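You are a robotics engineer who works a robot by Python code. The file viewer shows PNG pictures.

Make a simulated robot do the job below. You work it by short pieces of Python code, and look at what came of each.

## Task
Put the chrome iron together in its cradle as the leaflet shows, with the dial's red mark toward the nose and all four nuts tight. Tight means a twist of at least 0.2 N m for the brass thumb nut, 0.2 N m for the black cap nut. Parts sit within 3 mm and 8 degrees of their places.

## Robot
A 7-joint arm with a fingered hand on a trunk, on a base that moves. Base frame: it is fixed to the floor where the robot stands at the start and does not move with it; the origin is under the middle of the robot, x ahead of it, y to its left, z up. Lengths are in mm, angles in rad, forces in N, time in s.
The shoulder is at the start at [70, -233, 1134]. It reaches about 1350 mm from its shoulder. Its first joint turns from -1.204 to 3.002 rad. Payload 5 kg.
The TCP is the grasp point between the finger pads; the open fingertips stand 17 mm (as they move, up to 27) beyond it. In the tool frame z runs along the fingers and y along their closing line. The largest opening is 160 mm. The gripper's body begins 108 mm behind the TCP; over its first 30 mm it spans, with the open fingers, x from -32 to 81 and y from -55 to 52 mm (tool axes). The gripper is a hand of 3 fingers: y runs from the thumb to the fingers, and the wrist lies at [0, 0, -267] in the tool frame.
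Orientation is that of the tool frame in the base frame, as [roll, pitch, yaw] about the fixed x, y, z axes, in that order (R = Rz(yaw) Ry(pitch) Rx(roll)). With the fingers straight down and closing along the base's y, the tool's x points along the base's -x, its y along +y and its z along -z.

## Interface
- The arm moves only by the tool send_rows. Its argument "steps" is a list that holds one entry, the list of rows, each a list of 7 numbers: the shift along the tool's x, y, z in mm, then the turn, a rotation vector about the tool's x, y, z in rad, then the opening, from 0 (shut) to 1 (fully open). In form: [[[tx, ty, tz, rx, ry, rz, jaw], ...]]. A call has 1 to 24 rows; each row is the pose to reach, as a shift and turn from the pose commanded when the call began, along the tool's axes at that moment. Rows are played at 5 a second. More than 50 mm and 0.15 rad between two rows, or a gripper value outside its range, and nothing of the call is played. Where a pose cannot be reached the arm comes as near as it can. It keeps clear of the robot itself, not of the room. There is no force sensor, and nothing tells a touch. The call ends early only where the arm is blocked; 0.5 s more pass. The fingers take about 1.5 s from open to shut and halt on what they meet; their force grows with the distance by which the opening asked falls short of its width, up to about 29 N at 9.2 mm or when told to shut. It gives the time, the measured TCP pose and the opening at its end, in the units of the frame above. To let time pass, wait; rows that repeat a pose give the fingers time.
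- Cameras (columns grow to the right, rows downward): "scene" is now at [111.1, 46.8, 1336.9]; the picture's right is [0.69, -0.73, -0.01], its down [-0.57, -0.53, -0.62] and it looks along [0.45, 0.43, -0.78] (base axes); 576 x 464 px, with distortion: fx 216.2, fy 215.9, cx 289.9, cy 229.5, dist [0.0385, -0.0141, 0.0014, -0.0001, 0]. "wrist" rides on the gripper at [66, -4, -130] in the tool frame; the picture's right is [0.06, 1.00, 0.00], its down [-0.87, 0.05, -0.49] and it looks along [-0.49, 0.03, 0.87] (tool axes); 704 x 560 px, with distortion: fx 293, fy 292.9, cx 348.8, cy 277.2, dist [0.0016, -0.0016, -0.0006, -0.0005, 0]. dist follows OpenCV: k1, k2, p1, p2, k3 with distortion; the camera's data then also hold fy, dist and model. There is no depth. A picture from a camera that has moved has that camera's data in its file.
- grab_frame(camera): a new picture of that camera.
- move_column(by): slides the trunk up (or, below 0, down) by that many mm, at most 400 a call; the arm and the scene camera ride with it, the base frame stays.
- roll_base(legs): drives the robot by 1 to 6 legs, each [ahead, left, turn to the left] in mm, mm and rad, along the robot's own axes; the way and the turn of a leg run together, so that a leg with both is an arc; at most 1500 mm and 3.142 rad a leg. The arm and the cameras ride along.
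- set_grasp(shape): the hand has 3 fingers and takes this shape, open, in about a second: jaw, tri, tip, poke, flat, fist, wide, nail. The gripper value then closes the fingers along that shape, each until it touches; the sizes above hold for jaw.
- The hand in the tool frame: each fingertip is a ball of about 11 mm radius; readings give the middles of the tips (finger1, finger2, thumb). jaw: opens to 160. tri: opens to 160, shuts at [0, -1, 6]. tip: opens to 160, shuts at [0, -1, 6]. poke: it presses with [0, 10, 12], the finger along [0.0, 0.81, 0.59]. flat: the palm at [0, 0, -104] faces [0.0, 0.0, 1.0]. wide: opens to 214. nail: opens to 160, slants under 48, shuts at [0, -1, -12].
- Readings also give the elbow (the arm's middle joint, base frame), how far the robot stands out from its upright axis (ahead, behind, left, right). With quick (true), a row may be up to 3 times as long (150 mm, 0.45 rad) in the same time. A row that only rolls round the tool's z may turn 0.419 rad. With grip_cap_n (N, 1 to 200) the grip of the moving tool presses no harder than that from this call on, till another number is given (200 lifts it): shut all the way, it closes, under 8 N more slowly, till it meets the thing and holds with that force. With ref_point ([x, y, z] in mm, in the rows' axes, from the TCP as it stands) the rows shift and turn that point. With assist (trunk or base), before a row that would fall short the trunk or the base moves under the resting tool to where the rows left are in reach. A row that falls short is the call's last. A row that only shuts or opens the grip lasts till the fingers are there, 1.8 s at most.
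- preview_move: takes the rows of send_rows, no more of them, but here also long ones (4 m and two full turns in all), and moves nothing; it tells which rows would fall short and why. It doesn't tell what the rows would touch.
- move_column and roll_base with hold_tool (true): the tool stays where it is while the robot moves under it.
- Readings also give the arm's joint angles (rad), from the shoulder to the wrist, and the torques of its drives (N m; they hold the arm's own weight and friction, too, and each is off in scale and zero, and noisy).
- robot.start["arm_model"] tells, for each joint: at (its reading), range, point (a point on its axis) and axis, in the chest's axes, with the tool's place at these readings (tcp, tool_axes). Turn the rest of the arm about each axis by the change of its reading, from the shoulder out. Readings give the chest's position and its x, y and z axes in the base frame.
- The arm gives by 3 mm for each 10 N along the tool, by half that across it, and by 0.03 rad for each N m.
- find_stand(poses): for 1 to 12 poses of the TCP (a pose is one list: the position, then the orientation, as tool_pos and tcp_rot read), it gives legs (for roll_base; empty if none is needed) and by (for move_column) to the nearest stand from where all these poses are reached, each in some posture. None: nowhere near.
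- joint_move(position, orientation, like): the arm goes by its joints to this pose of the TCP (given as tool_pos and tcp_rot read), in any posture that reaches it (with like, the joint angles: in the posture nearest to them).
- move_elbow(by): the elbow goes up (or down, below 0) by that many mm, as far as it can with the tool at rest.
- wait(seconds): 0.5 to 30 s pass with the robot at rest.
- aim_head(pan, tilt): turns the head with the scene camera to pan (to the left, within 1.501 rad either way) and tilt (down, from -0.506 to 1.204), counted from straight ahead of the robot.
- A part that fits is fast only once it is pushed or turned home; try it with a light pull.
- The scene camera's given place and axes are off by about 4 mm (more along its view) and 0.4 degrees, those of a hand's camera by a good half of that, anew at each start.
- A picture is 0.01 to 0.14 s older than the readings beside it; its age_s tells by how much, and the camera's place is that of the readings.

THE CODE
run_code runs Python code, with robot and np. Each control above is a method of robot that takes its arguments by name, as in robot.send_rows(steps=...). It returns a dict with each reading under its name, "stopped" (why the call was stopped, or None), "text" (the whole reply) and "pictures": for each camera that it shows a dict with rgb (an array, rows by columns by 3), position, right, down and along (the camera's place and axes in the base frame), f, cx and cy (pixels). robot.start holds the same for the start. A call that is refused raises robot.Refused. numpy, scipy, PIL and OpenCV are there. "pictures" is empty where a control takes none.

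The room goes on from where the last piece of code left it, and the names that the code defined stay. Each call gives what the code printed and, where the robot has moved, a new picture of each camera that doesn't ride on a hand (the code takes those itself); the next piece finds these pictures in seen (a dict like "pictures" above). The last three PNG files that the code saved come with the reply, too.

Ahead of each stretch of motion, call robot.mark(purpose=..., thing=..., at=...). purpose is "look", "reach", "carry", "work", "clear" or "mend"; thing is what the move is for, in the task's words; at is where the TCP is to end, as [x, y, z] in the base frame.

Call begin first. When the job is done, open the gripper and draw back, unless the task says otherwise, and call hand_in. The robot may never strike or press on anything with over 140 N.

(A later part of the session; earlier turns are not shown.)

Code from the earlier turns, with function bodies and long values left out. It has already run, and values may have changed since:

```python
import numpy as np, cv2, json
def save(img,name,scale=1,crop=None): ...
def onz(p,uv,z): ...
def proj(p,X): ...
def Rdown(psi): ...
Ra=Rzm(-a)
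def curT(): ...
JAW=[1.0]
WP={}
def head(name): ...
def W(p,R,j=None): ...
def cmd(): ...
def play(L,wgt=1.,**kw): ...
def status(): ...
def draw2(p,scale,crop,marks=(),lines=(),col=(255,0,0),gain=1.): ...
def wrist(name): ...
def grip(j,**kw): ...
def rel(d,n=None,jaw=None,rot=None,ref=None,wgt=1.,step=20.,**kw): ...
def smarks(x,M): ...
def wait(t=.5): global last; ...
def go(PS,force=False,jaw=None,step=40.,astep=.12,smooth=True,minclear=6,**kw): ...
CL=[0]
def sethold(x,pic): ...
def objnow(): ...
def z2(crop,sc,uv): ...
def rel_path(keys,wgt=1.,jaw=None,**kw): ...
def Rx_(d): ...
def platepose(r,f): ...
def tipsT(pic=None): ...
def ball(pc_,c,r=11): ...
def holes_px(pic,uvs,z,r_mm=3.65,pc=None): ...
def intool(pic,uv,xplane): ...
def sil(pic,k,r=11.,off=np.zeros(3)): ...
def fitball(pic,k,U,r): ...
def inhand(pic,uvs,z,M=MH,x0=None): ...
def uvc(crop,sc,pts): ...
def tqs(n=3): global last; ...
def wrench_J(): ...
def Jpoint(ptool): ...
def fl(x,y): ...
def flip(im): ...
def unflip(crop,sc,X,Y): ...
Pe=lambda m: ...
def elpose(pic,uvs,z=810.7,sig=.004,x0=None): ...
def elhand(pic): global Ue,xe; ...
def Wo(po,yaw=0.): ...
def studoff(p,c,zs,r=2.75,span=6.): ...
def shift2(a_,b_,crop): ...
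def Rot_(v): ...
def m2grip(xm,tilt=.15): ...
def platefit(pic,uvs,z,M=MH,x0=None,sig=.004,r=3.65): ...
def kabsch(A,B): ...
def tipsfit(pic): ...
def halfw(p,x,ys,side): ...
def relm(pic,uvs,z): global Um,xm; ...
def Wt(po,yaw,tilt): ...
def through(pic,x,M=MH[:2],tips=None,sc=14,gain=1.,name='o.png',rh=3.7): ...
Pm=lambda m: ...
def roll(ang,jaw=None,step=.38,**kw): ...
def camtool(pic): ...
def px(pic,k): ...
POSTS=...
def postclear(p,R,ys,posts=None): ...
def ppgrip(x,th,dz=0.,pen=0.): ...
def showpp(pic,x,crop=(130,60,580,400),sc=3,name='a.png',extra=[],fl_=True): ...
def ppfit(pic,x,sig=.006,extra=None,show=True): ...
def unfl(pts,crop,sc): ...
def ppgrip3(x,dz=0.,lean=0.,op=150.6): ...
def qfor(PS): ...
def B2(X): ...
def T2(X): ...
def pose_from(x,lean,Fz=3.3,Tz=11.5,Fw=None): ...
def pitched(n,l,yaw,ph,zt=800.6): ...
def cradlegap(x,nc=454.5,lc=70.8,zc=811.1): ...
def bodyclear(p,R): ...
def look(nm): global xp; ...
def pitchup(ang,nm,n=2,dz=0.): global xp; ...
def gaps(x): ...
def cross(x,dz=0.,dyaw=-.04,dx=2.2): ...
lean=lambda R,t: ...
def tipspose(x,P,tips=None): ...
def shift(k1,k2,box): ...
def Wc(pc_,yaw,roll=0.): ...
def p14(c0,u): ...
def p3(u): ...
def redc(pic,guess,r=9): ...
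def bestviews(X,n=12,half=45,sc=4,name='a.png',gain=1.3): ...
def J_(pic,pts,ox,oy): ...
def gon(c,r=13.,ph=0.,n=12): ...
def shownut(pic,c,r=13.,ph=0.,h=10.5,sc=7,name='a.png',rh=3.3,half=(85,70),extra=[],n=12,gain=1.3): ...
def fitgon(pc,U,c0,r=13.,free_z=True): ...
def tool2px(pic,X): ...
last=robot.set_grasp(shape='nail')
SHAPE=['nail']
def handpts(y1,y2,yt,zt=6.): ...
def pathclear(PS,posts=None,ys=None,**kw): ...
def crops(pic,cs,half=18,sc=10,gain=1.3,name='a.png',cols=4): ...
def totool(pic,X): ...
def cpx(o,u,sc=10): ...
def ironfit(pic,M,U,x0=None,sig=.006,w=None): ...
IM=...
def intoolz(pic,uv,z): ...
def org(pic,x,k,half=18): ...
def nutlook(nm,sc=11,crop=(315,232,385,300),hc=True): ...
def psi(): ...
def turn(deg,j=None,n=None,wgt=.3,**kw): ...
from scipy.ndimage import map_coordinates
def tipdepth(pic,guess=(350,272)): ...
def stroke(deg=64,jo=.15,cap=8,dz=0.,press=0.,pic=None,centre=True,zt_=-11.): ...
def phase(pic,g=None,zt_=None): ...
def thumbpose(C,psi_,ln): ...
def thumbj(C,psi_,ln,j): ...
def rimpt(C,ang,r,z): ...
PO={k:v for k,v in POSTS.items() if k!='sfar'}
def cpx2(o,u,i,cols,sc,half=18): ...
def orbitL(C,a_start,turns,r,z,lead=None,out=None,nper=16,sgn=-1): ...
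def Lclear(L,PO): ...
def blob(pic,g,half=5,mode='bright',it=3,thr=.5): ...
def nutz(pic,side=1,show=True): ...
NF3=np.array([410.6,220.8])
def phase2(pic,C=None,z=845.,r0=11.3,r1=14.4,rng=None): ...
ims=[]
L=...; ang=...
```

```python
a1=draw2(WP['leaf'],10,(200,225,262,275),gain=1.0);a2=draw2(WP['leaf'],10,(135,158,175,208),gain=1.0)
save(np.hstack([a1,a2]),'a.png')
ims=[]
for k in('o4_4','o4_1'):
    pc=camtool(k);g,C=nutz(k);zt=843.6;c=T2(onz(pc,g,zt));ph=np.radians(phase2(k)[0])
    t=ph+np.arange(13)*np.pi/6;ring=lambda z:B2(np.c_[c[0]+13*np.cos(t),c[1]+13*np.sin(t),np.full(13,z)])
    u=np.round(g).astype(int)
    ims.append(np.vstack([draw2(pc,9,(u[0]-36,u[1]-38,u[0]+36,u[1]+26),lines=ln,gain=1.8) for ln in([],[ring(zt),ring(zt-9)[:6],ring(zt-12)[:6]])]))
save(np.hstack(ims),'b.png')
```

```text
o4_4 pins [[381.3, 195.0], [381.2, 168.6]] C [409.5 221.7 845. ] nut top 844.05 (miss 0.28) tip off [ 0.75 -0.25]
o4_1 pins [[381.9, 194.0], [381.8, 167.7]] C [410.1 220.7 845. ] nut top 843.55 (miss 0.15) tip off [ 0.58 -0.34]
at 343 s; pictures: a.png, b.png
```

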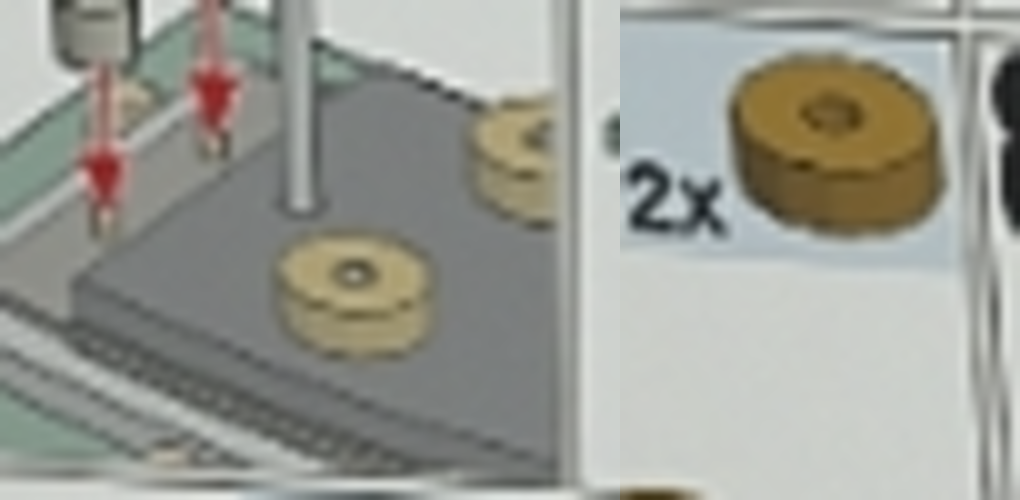

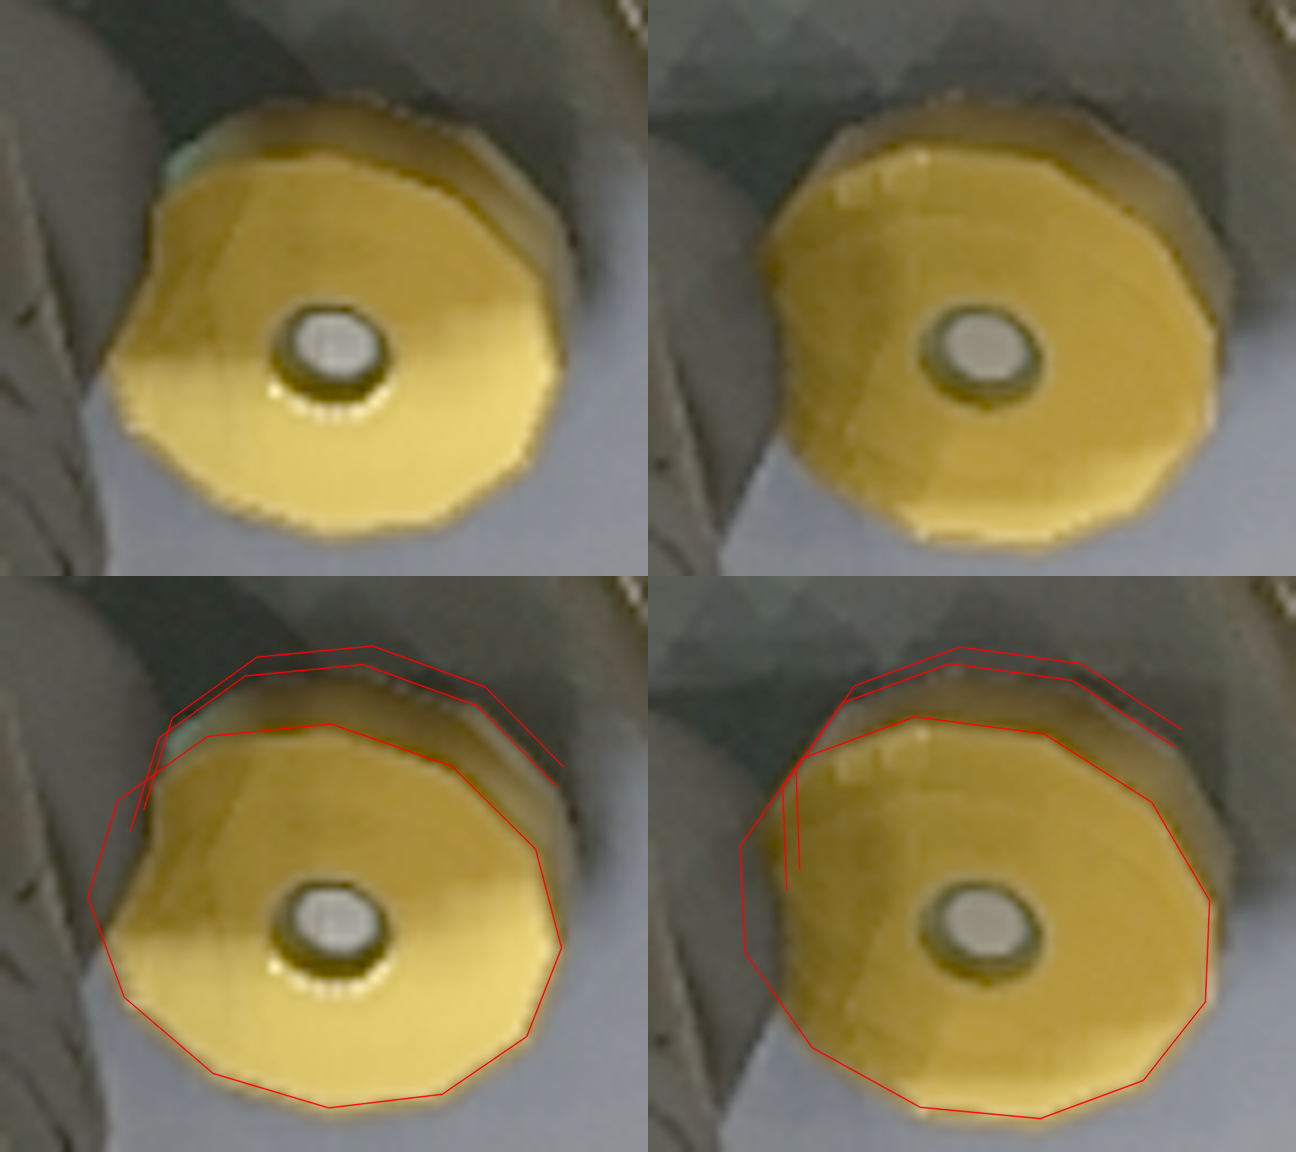

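```python
ims=[]
for k in ['p32','p33','p34','n12','n14','n16','n18','n20','n22','n24','n26','n28']:
    pc=camtool(k);X=B2([355.8,221.8,838]);u=np.round(proj(pc,X)).astype(int)
    if not(40<u[0]<660 and 40<u[1]<520): continue
    im=draw2(pc,6,(u[0]-28,u[1]-28,u[0]+28,u[1]+28),marks=[B2([355.8,221.8,z]) for z in(831,844)],gain=1.6);cv2.putText(im,k,(3,18),0,.6,(255,255,0),2);ims.append(im)
while len(ims)%4: ims.append(ims[0]*0)
save(np.vstack([np.hstack(ims[i:i+4]) for i in range(0,len(ims),4)]),'a.png')
```

```text
at 343 s; pictures: a.png
```

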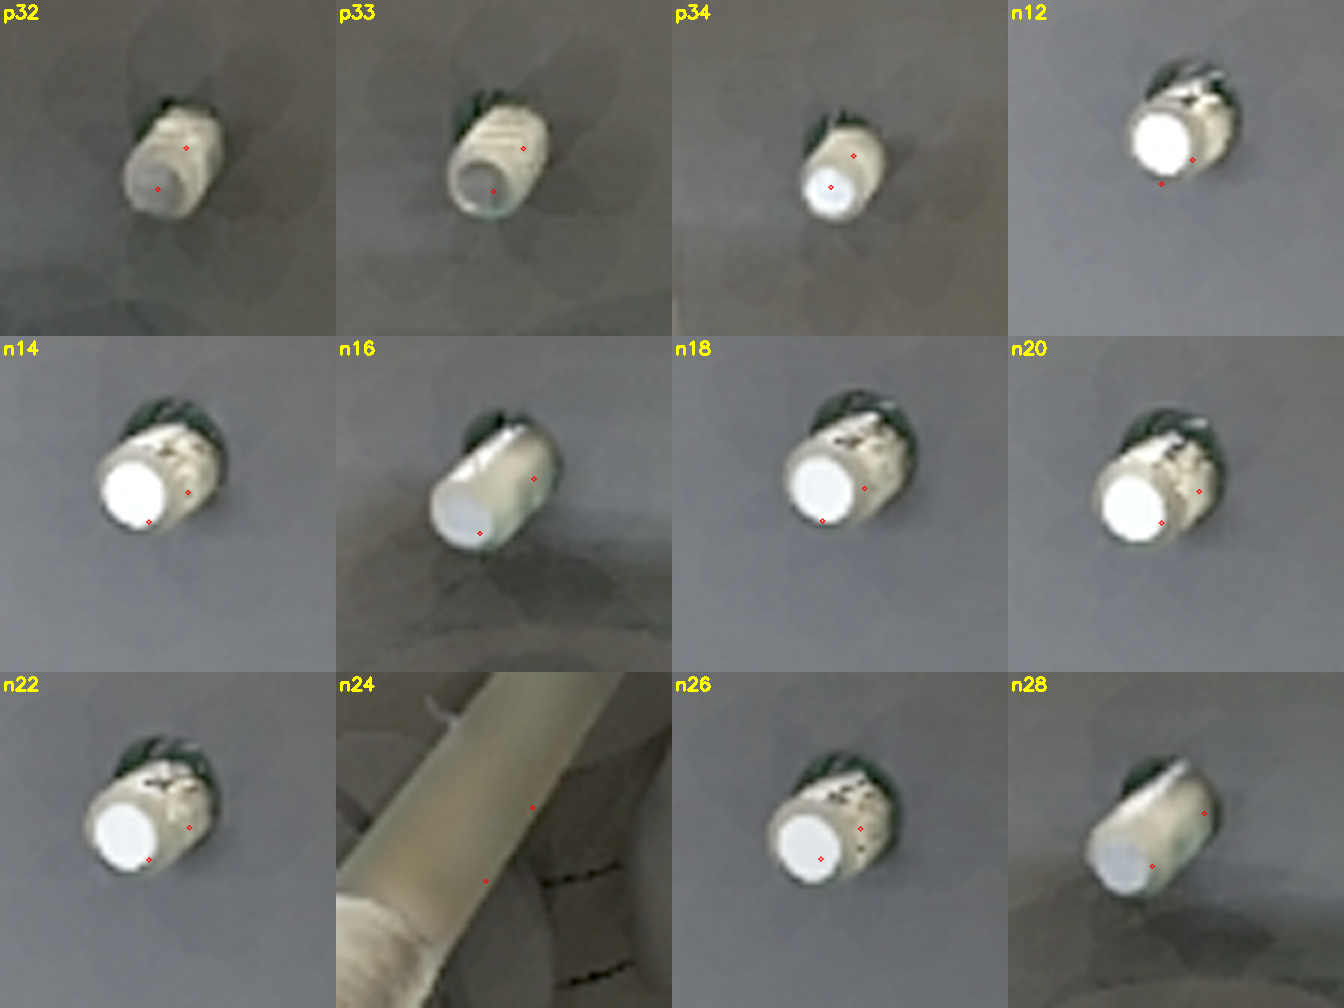

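```python
status();print(last['fingertips'])
im=WP['leaf']['rgb']
save(np.hstack([draw2(WP['leaf'],10,(172,160,262,276),gain=1.0),draw2(WP['leaf'],10,(82,160,132,276),gain=1.0)]),'a.png')
h=head('h33');u=np.round(proj(h,B2([411,221,840]))).astype(int)
save(draw2(h,14,(u[0]-40,u[1]-30,u[0]+40,u[1]+30),gain=1.6),'b.png')
```

```text
t 342.8 tcp [479.4 207.9 865.4] z [ 0.176 -0.067 -0.982] y [ 0.923 -0.334  0.188] meas-cmd [-1.8  1.   0.3] [2.1 8.3 2.4] open 159.8 
   q [2.588, 0.204, -1.824, 1.77, -1.196, 0.799, 2.669] tq [34.98, 7.11, 12.71, -13.68, 0.86, -1.17, -0.06] clear 48 
[[15.6, 90.0, 5.3], [-15.4, 89.9, 6.6], [0.0, -92.0, 4.8]]
at 343 s; pictures: a.png, b.png
```

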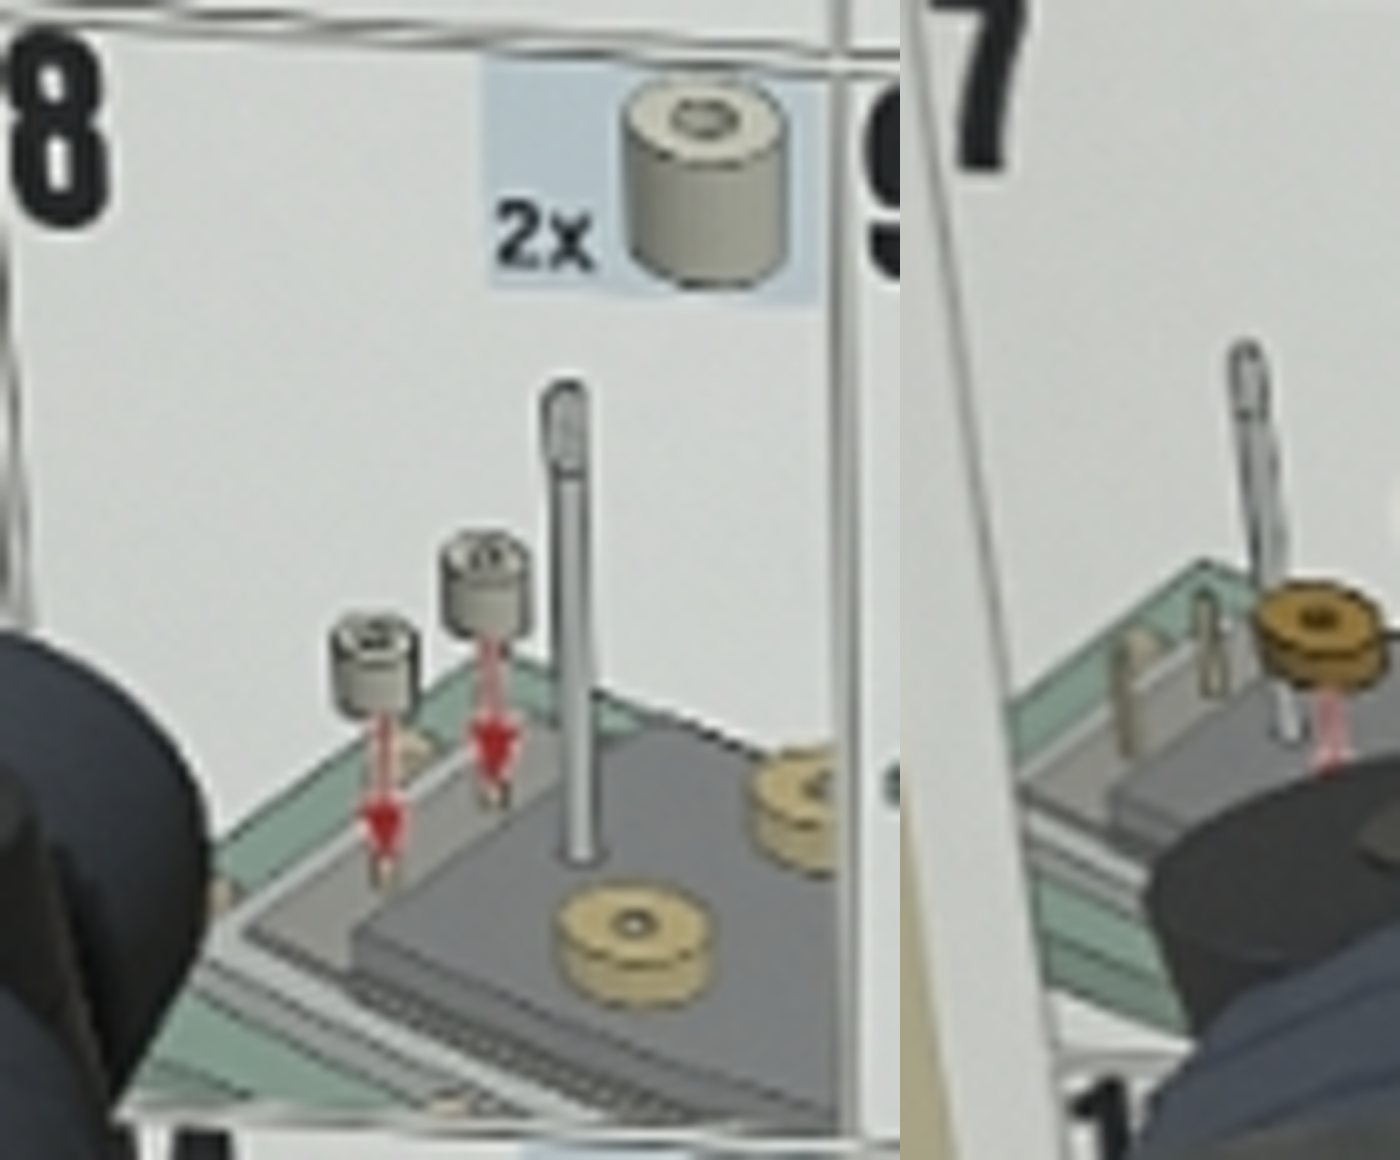

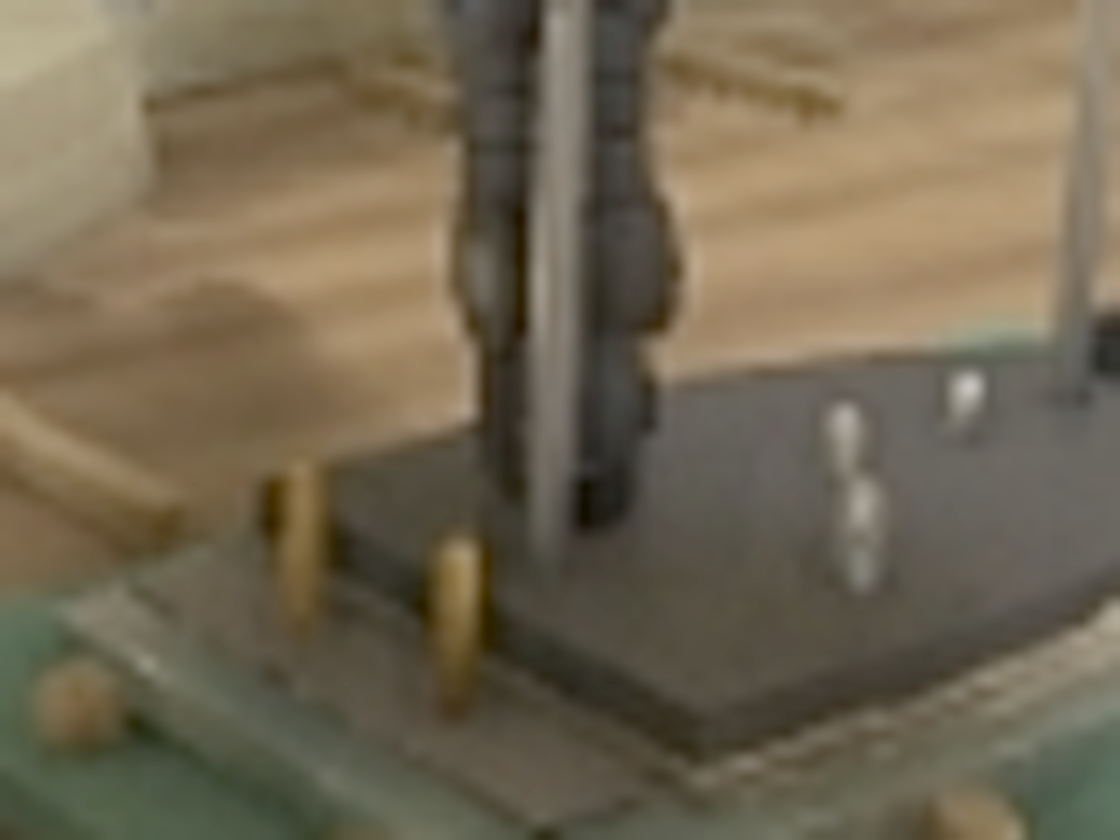

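```python
NF3=np.array([410.0,220.6])
L=orbitL(NF3,131,321/360,[20.2,19.5,19.5,19.5,19.5,19.5,19.5,20.3],844.3,nper=20)
if Lclear(L,PO) and CL[0]>5:
    L=[(p_-(cmd()[0]-curT()[0])+0*p_,R_,j) for p_,R_,j in L]   # aim at the unloaded pose
    play(L,wgt=.1);status();print(last['fingertips'],tipsT().round(1))
    w=wrist('o5');nutz('o5');print(phase2('o5'));u=np.round(proj(camtool('o5'),B2([411,221,846]))).astype(int)
    save(np.hstack([draw2(WP[k],8,(u[0]-45,u[1]-42,u[0]+40,u[1]+62),gain=1.4) for k in('o3','o5')]),'a.png')
```

```text
{'rear': (7.9, 41, 0), 'snear': (19.7, 36, 17), 'tfar': (26.3, 37, 1), 'pin1': (4.0, 36, 14), 'pin2': (24.9, 36, 13), 'nut': (-6.5, 37, 2)}
rows 18 err 0.0 clear min 15 end 53 q end [ 2.59  0.22 -1.84  1.77 -1.2   0.8   2.65] | every row is in reach
t 346.9 tcp [473.  192.8 866.1] z [ 0.18  -0.072 -0.981] y [ 0.924 -0.33   0.193] meas-cmd [-1.1 -0.9 -0.2] [-3.5  4.8  5.4] open 159.6 
   q [2.599, 0.222, -1.85, 1.777, -1.183, 0.801, 2.648] tq [34.36, 5.05, 13.13, -13.91, 0.99, -0.82, 0.13] clear 55 
[[15.6, 90.0, 5.3], [-15.4, 89.9, 6.6], [0.1, -93.3, 3.7]] [[562.3 177.3 878.2]
 [552.  148.1 877.1]
 [387.5 223.4 844.4]]
o5 pins [[381.0, 194.5], [380.8, 168.6]] C [409.1 221.4 845. ] nut top 843.50 (miss 0.27) tip off [ 0.86 -0.27]
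(np.float64(13.3), np.float64(0.16), np.float64(12.64))
at 347 s; pictures: scene, a.png
```

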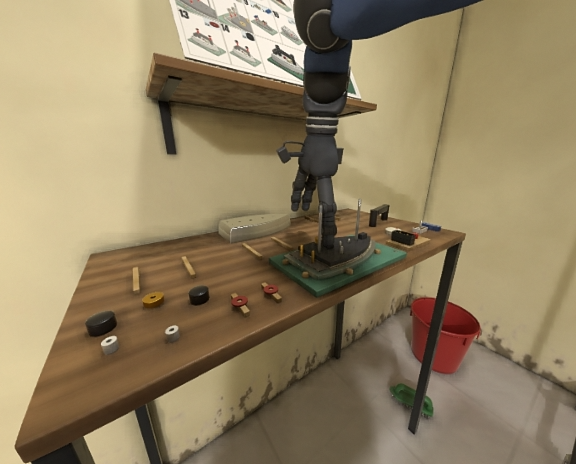

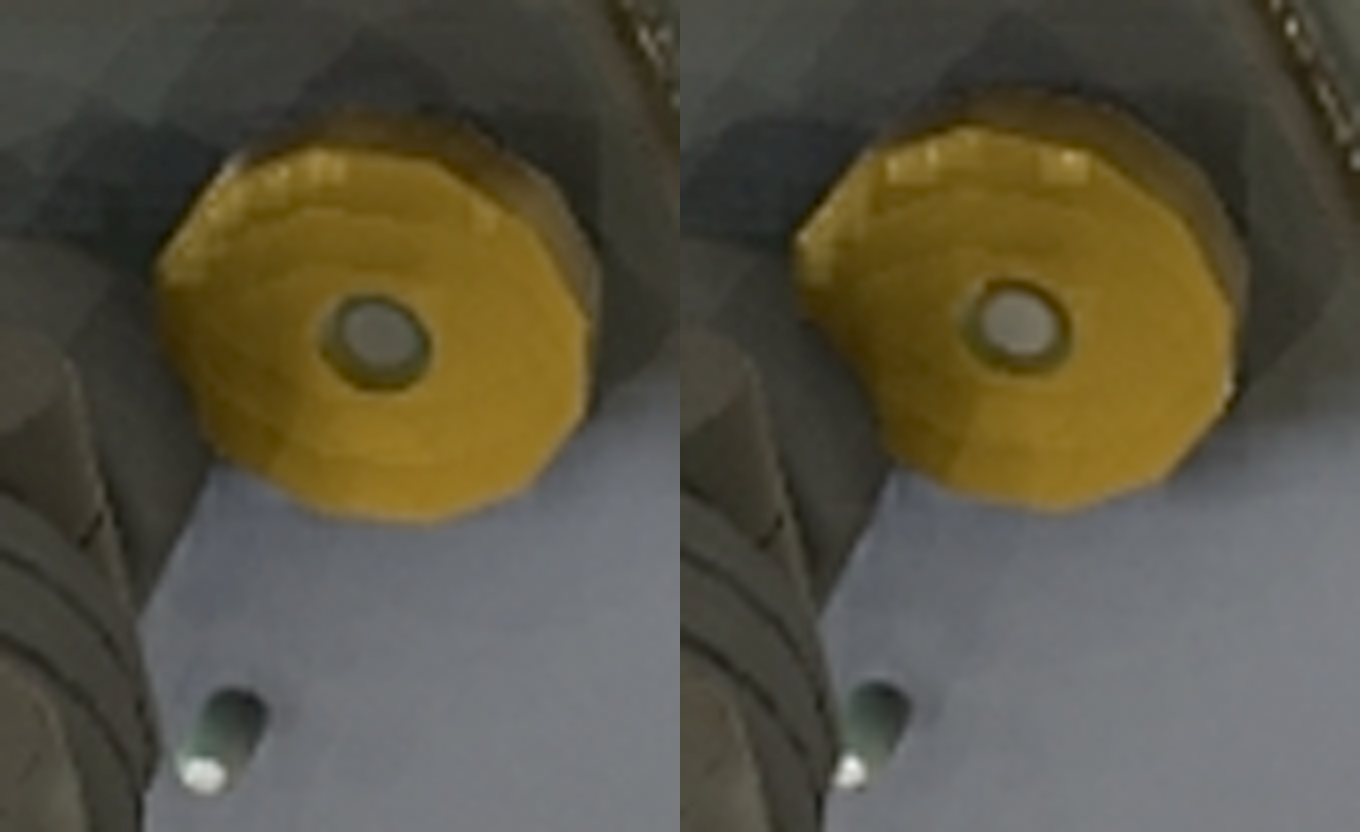

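```python
SHAPE[0]='jaw'
NF3=np.array([409.8,220.8])
PO={k:v for k,v in POSTS.items() if k!='sfar'};PO['nut']=(NF3[0],NF3[1],844.5,13)
def atnut(C,z,ps,j,oy=0.):
    R=Rdown(np.radians(ps));return W(np.r_[C[:2],z]-R[:,1]*oy,R,j)
for ps in(-20,-14,-8,0,20,40,60,70,76,82):
    o=[]
    for j,z in((.25,853),(.16,853),(.25,870)):
        y=11+80*j;R=Rdown(np.radians(ps));c=postclear(np.r_[NF3,z],R,(y,y,y+1),PO);o.append({k:v[0] for k,v in c.items() if v[0]<8})
    print(ps,o)
```

```text
-20 [{'rear': 3.7, 'nut': 7.4}, {'rear': 2.9, 'nut': 0.3}, {'rear': 3.7}]
-14 [{'rear': 7.9, 'nut': 7.4}, {'rear': 6.8, 'nut': 0.3}, {'rear': 7.9}]
-8 [{'snear': 7.3, 'nut': 7.4}, {'nut': 0.3}, {}]
0 [{'snear': 6.7, 'nut': 7.4}, {'nut': 0.3}, {}]
20 [{'pin1': 2.7, 'nut': 7.4}, {'pin1': 5.0, 'nut': 0.3}, {}]
40 [{'pin1': -4.4, 'nut': 7.4}, {'pin1': 0.4, 'nut': 0.3}, {}]
60 [{'front': 1.9, 'pin1': -0.9, 'nut': 7.4}, {'front': 4.0, 'pin1': 2.6, 'nut': 0.3}, {'front': 3.7}]
70 [{'front': -1.9, 'pin1': 3.8, 'nut': 7.4}, {'rear': 7.8, 'front': 0.8, 'pin1': 5.7, 'nut': 0.3}, {'front': 0.3}]
76 [{'rear': 6.5, 'front': -0.6, 'pin1': 6.9, 'nut': 7.4}, {'rear': 5.1, 'front': 1.9, 'nut': 0.3}, {'rear': 6.5, 'front': 1.5}]
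82 [{'rear': 2.9, 'front': 3.0, 'nut': 7.4}, {'rear': 2.0, 'front': 5.0, 'nut': 0.3}, {'rear': 2.9, 'front': 4.7}]
at 347 s; pictures: none, as the robot has not moved
```

```python
robot.mark(purpose='reach',thing='first brass thumb nut',at=B2([409.8,220.8,853]).tolist())
rel_path([((-3.5,0,3),),((-4.5,-1,13),),((-4.5,-2,21),)],wgt=.5)
last=robot.set_grasp(shape='jaw');JAW[0]=1.;SHAPE[0]='jaw'
def thumbj2(C,psi_,ln,j):
    R=Rdown(np.radians(psi_));R=Rot_(R[:,0]*ln)@R
    return W(np.array(C,float)-R@np.array([0,-(12+80*j),4.8]),R,j)
PS=[thumbj2(rimpt(NF3,188,28,866),-4,-.1,.65),thumbj2(rimpt(NF3,200,29,866),16,-.02,.3),atnut(NF3,868,24,.2,1.)]
L=pathclear(PS,PO,step=10.)
go(PS,step=10.);wait(.5)
w=wrist('o6');print(last['fingertips']);save(w['rgb'],'a.png',1.5)
```

```text
t 347.9 tcp [470.3 191.3 887.3] z [ 0.183 -0.068 -0.981] y [ 0.921 -0.336  0.195] meas-cmd [ 0.6 -0.3 -0. ] [1.4 1.  0.6] open 160.1 
   q [2.618, 0.225, -1.847, 1.751, -1.206, 0.827, 2.623] tq [34.78, 7.59, 12.85, -12.83, 0.04, -0.28, -0.13] clear 57 
{'rear': (12.2, 45, 1), 'snear': (19.1, 36, 3), 'pin1': (12.5, 36, 8), 'nut': (10.6, 36, 0)}
rows 9 err 0.0 clear min 57 end 74 q end [ 2.71  0.2  -1.95  1.82 -1.15  1.04  1.87] | every row is in reach
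rows 9 err 0.0 clear min 57 end 74 q end [ 2.71  0.2  -1.95  1.82 -1.15  1.04  1.87] | every row is in reach
t 351.1 tcp [408.8 221.  867.9] z [-0.    -0.006 -1.   ] y [ 0.915  0.404 -0.003] meas-cmd [ 0.4  0.2 -0.2] [-3.7  1.  -1.8] open 41.7 
   q [2.712, 0.199, -1.955, 1.815, -1.154, 1.042, 1.862] tq [32.57, 9.67, 10.99, -12.75, 0.02, 0.04, 0.0] clear 73 
351.7 opening 31.8 tips [[14.7, 23.7, 5.7], [-14.8, 24.6, 5.3], [-0.1, -26.0, 3.5]] tq [32.48, 8.09, 10.4, -14.43, -0.11, -0.12, 0.01] [408.5 221.3 868. ]
[[14.7, 23.7, 5.7], [-14.8, 24.6, 5.3], [-0.1, -26.0, 3.5]]
at 352 s; pictures: scene, a.png
```

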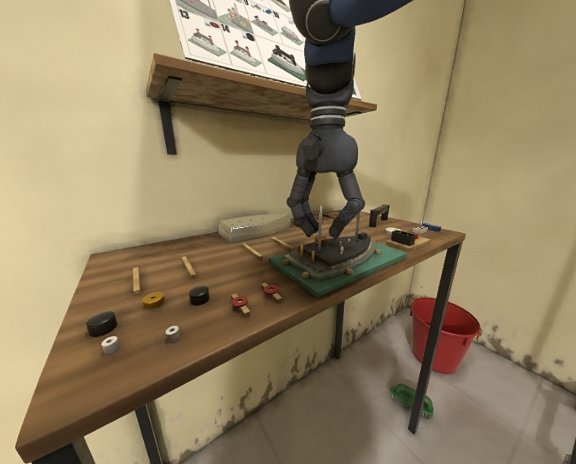

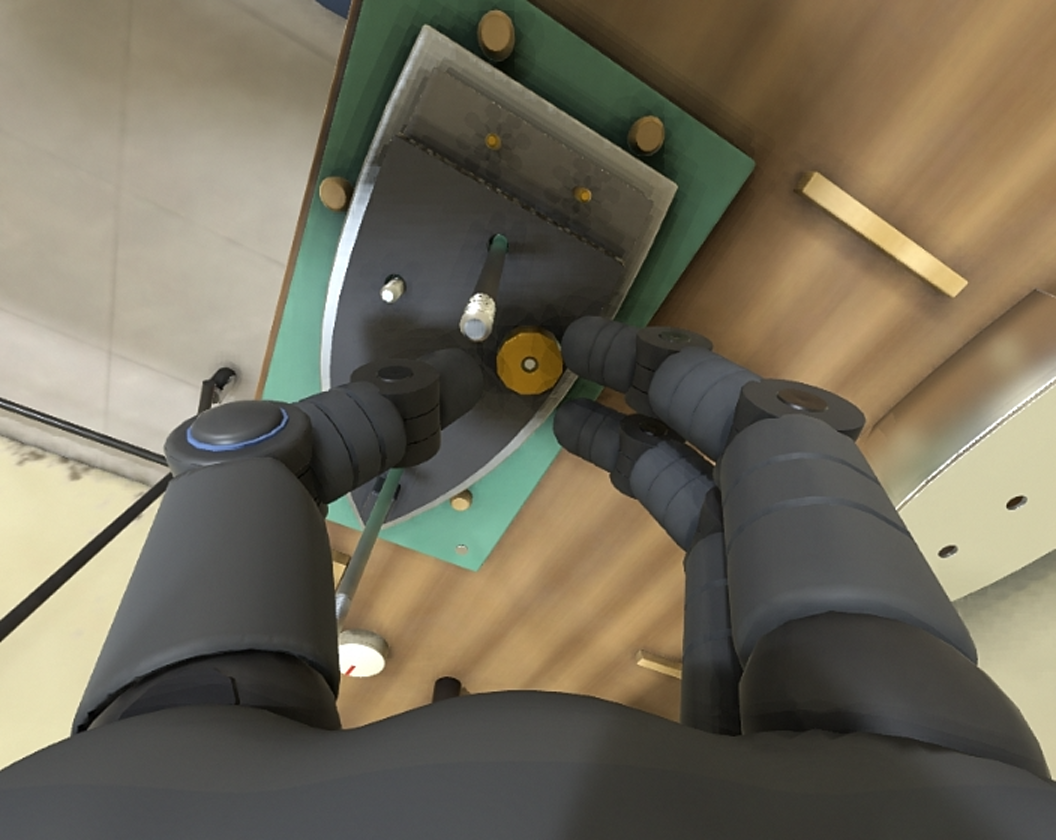

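```python
IM['tf']=(16.5,27.3,14.5);IM['tn']=(-15,27.3,14.5)
x0=np.r_[382.1,252.2,831,0,0,-.003];IM['nf']=(28,-30,13)
ks=['rt','rb','sn','snb','nf','ft']
OG={k:org('o6',x0,k) for k in ks}
crops('o6',[OG[k]+18 for k in ks],cols=3,sc=11)
```

```text
at 352 s; pictures: a.png
```

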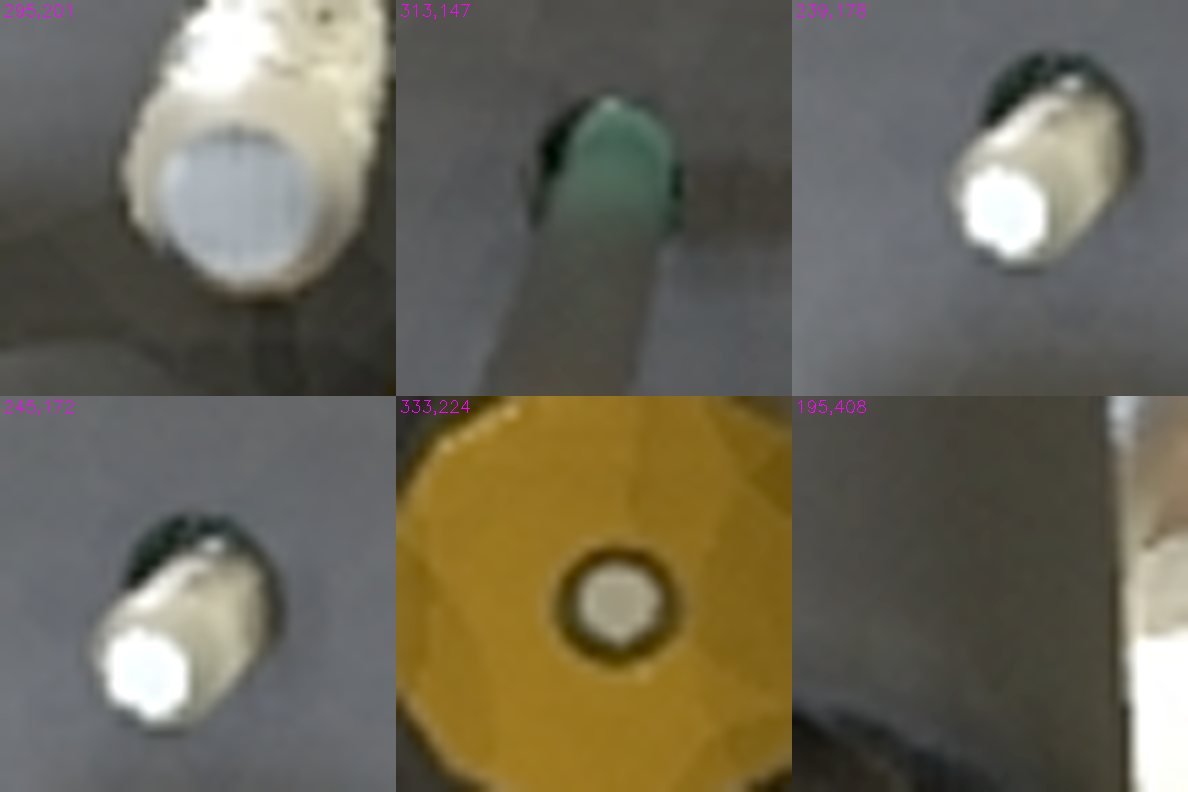

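```python
UU={'rt':(238,207),'rb':(607,172),'sn':(1004,212),'snb':(205,598),'nf':(618,604)}
kk=ks[:5];U=[cpx2(OG[k],UU[k],i,3,11) for i,k in enumerate(kk)]
x=ironfit('o6',[IM[k] for k in kk],U,w=[.5,.4,1,.4,1]);C=T2(smarks(x,[IM['nf']]))[0];print(C,totool('o6',B2(C)),phase2('o6',C))
p,R=curT();tgt=np.r_[C[:2]-(Ra.T@R)[:2,1]*2.,x[2]+21.3];d=tgt-T2(p);print(d)
robot.mark(purpose='work',thing='first brass thumb nut',at=B2(tgt).tolist())
rel_path([(d*[1,1,.4],),(d*[1,1,.85],),(d,)])
grip(0,grip_cap_n=200);status()
wrist('o7');g,t=tipdepth('o7',proj(camtool('o7'),B2(C)));print(g,t,phase2('o7',T2(onz(camtool('o7'),g,C[2])),rng=psi()+np.r_[np.arange(70,140,2.),np.arange(222,290,2.)]),psi())
save(draw2(WP['o7'],7,(280,200,420,320),gain=1.5),'a.png')
```

```text
o6 iron [382.587 253.068 833.45   -0.002   0.001   0.006] res [[-0.0, 0.1], [0.5, 2.2], [-0.2, -0.3], [0.6, 0.6], [0.1, -0.3]]
[410.796 223.277 846.479] [164.817 -41.376  20.886] (np.float64(13.9), np.float64(0.13), np.float64(12.54))
[  0.476   1.203 -13.25 ]
t 352.7 tcp [407.6 222.1 855.8] z [-0.001 -0.005 -1.   ] y [ 0.915  0.404 -0.003] meas-cmd [-1.1  0.1  0.8] [-2.3  1.2 -1.3] open 32.0 
   q [2.7, 0.204, -1.953, 1.838, -1.131, 1.023, 1.892] tq [31.32, 9.04, 10.94, -12.87, 0.11, -0.19, -0.06] clear 74 
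opening 11.5 tips [[15.2, 12.3, 5.0], [-15.0, 12.0, 5.8], [0.6, -8.7, 1.1]]
t 354.2 tcp [407.9 222.  857.3] z [-0.    -0.006 -1.   ] y [ 0.915  0.404 -0.003] meas-cmd [-0.7 -0.   2.2] [-2.8  0.6 -1.2] open 11.5 
   q [2.704, 0.201, -1.955, 1.831, -1.134, 1.028, 1.887] tq [28.7, 5.56, 8.18, -10.55, 0.06, -0.06, -0.13] clear 74 
[344.086 249.271] [-0.189  0.25 ] (np.float64(7.1), np.float64(0.16), np.float64(11.53)) 23.845971153382994
at 354 s; pictures: scene, a.png
```

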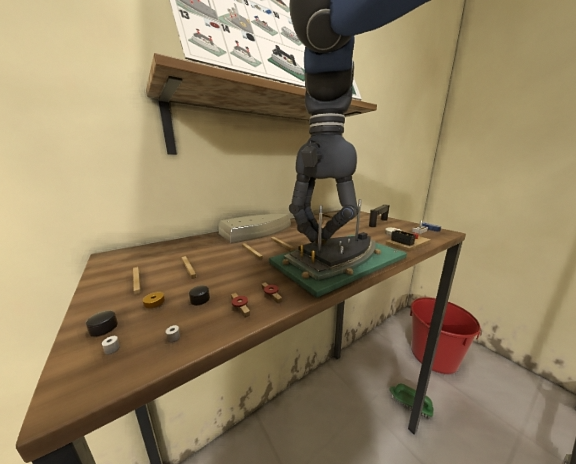

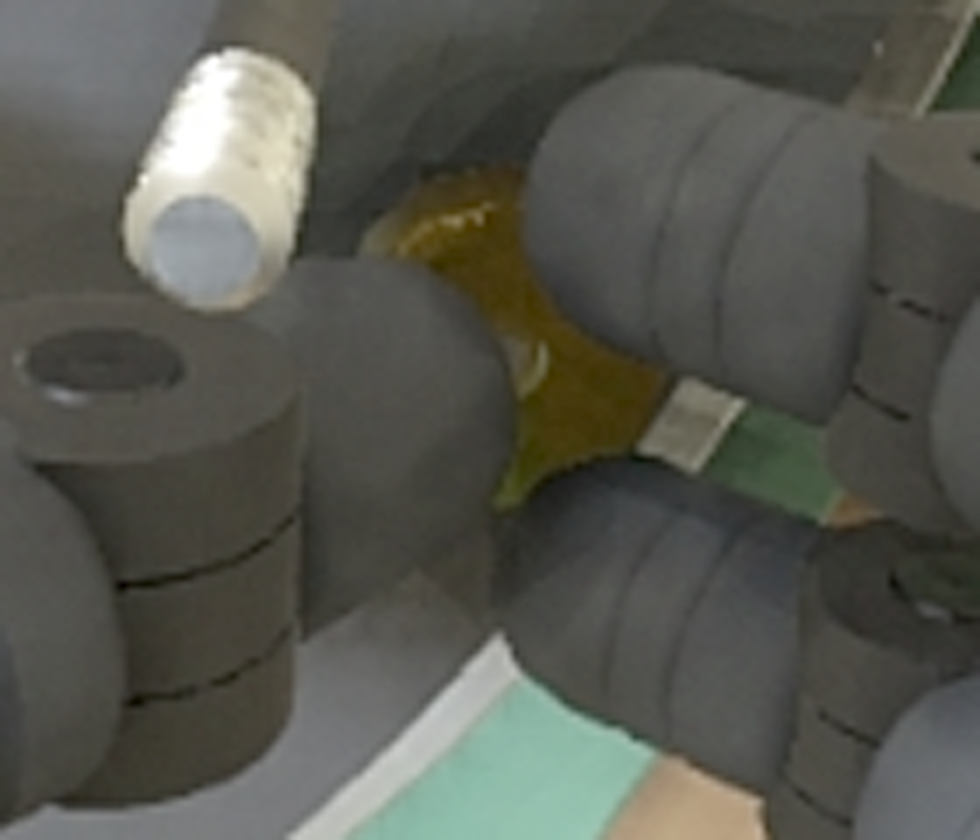

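```python
C=T2(onz(camtool('o6'),U[4],843.6));print(C)
pc_,Rc_=cmd();tgt=np.r_[C[:2]-(Ra.T@Rc_)[:2,1]*2.,849.3];d=tgt-T2(pc_);print(d)
robot.mark(purpose='mend',thing='first brass thumb nut',at=B2(tgt).tolist())
grip(.2)
rel_path([(d*.6,),(d,)])
wrist('o8');g,t=tipdepth('o8',proj(camtool('o8'),B2(C)));print(g,t,intoolz('o8',g,T2(curT()[0])[2]-843.6))
save(draw2(WP['o8'],7,(280,200,420,320),gain=1.5),'a.png')
```

```text
[411.432 222.036 843.6  ]
[ 0.99  -0.806 -5.841]
opening 31.9 tips [[15.1, 27.2, 5.8], [-14.5, 26.6, 5.8], [-0.5, -28.5, 4.7]]
t 356.0 tcp [408.7 222.6 853.5] z [-0.001 -0.005 -1.   ] y [ 0.915  0.404 -0.003] meas-cmd [-0.8  1.3  4. ] [-1.5  1.  -1. ] open 32.2 
   q [2.695, 0.202, -1.951, 1.84, -1.131, 1.018, 1.894] tq [28.44, 4.51, 8.92, -10.82, 0.09, -0.42, -0.13] clear 73 
[351.183 254.903] [-0.066 -0.31 ] [-1.494  2.1    9.9  ]
at 356 s; pictures: scene, a.png
```

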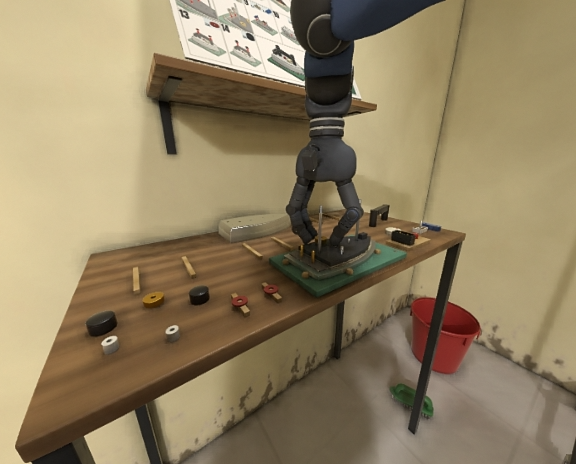

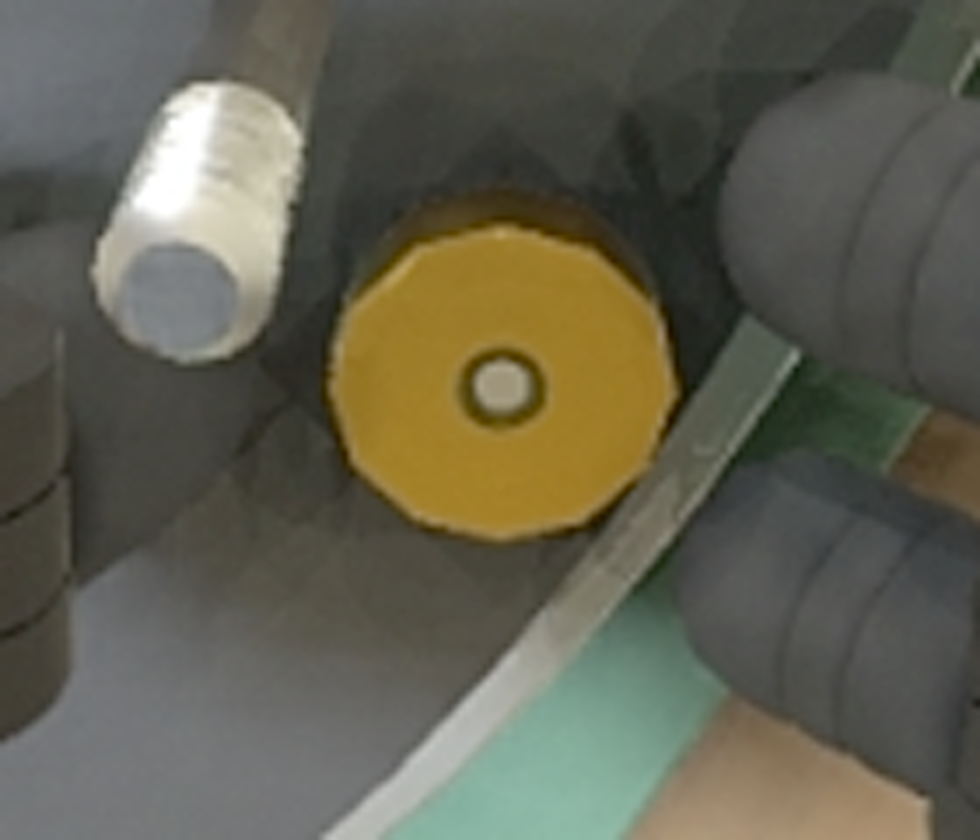

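```python
print(intoolz('o8',g,7.),phase2('o8',T2(onz(camtool('o8'),g,846.5))),psi())
robot.mark(purpose='work',thing='first brass thumb nut',at=B2([409,222,853]).tolist())
rel((0,0,3.3))
grip(0,grip_cap_n=16);status()
def nutpic(k,zt_=7.,rng=None):
    wrist(k);pc=camtool(k);g,t=tipdepth(k,tool2px(k,np.array([0,2,zt_])));c_=intoolz(k,g,zt_);P=WP[k];C=T2(P['tp']+P['tR']@c_)
    ph=phase2(k,C,rng=psi()+(np.r_[np.arange(75,130,2.),np.arange(232,290,2.)] if rng is None else rng));print(k,'nut in tool',c_.round(1),'tip',t.round(2),'phase',np.round(ph,2),'psi %.1f'%psi(),last['fingertips'])
    return draw2(WP[k],6,(300,215,400,300),gain=1.5)
i1=nutpic('o9')
turn(37,n=3)
i2=nutpic('o10')
save(np.hstack([i1,i2]),'a.png')
```

```text
[-0.125  1.983  7.   ] (np.float64(27.2), np.float64(0.15), np.float64(12.71)) 23.84611970031401
t 356.4 tcp [408.8 220.5 851.6] z [-0.002 -0.005 -1.   ] y [ 0.915  0.404 -0.004] meas-cmd [-0.6 -0.7 -1. ] [-1.6  1.8 -0.9] open 32.2 
   q [2.695, 0.201, -1.953, 1.836, -1.133, 1.021, 1.89] tq [32.09, 8.7, 10.93, -13.39, 0.01, -0.11, -0.16] clear 72 
opening 12.6 tips [[15.2, 16.9, 7.1], [-15.3, 15.0, 6.8], [0.0, -21.1, 5.3]]
t 357.7 tcp [408.8 220.6 852.1] z [ 0.001 -0.005 -1.   ] y [ 0.915  0.404 -0.001] meas-cmd [-0.6 -0.6 -0.5] [-1.2 -1.3 -0.8] open 12.6 
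   q [2.695, 0.204, -1.95, 1.838, -1.133, 1.018, 1.894] tq [31.5, 7.48, 10.58, -13.26, 0.04, 0.05, -0.22] clear 73 
o9 nut in tool [0.4 1.5 7. ] tip [ 0.04 -0.48] phase [25.7   0.15 12.62] psi 23.8 [[15.2, 16.9, 7.1], [-15.3, 15.0, 6.8], [0.0, -21.1, 5.3]]
t 358.9 tcp [408.7 221.  852. ] z [ 0.002  0.002 -1.   ] y [ 0.975 -0.224  0.002] meas-cmd [-0.6 -0.2 -0.5] [ 5.2 -1.9  2.9] open 11.6 
   q [2.635, 0.22, -1.874, 1.827, -1.236, 0.984, 2.503] tq [34.01, 7.86, 11.89, -14.48, 0.26, -0.78, -0.09] clear 74 
psi -12.9
o10 nut in tool [0.6 1.7 7. ] tip [-0.1  -0.34] phase [22.7   0.13 12.66] psi -12.9 [[14.9, 15.1, 6.5], [-14.9, 12.6, 5.8], [0.8, -19.1, 4.8]]
at 359 s; pictures: scene, a.png
```

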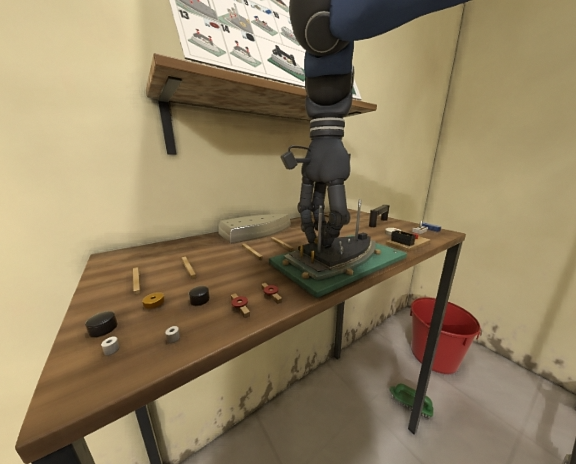

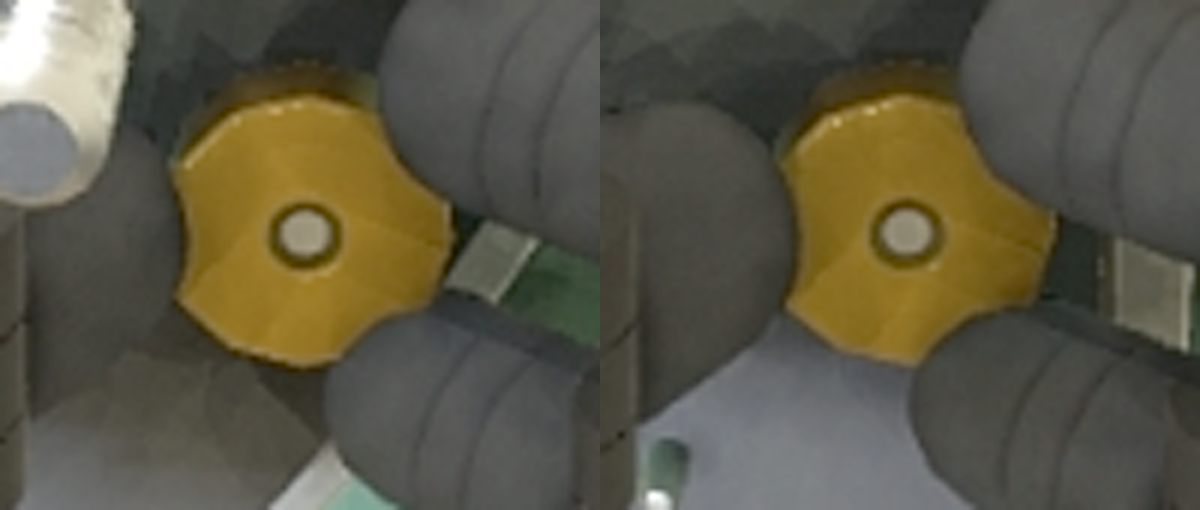

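```python
ims=[]
for k in ['n%d'%i for i in range(1,13)]:
    im=draw2(WP[k],3,(290,200,420,320),gain=1.5);cv2.putText(im,k,(3,18),0,.6,(255,255,0),2);ims.append(im)
save(np.vstack([np.hstack(ims[i:i+4]) for i in range(0,len(ims),4)]),'a.png')
h=head('h34');ims=[]
for X in([434.9,516.3,805],[409,460,807]):
    u=np.round(proj(h,B2(X))).astype(int);ims.append(draw2(h,16,(u[0]-20,u[1]-15,u[0]+20,u[1]+15),gain=1.3))
save(np.hstack(ims),'b.png')
bestviews([434.9,516.3,805],n=8,name='c.png')
```

```text
at 359 s; pictures: a.png, b.png, c.png
```

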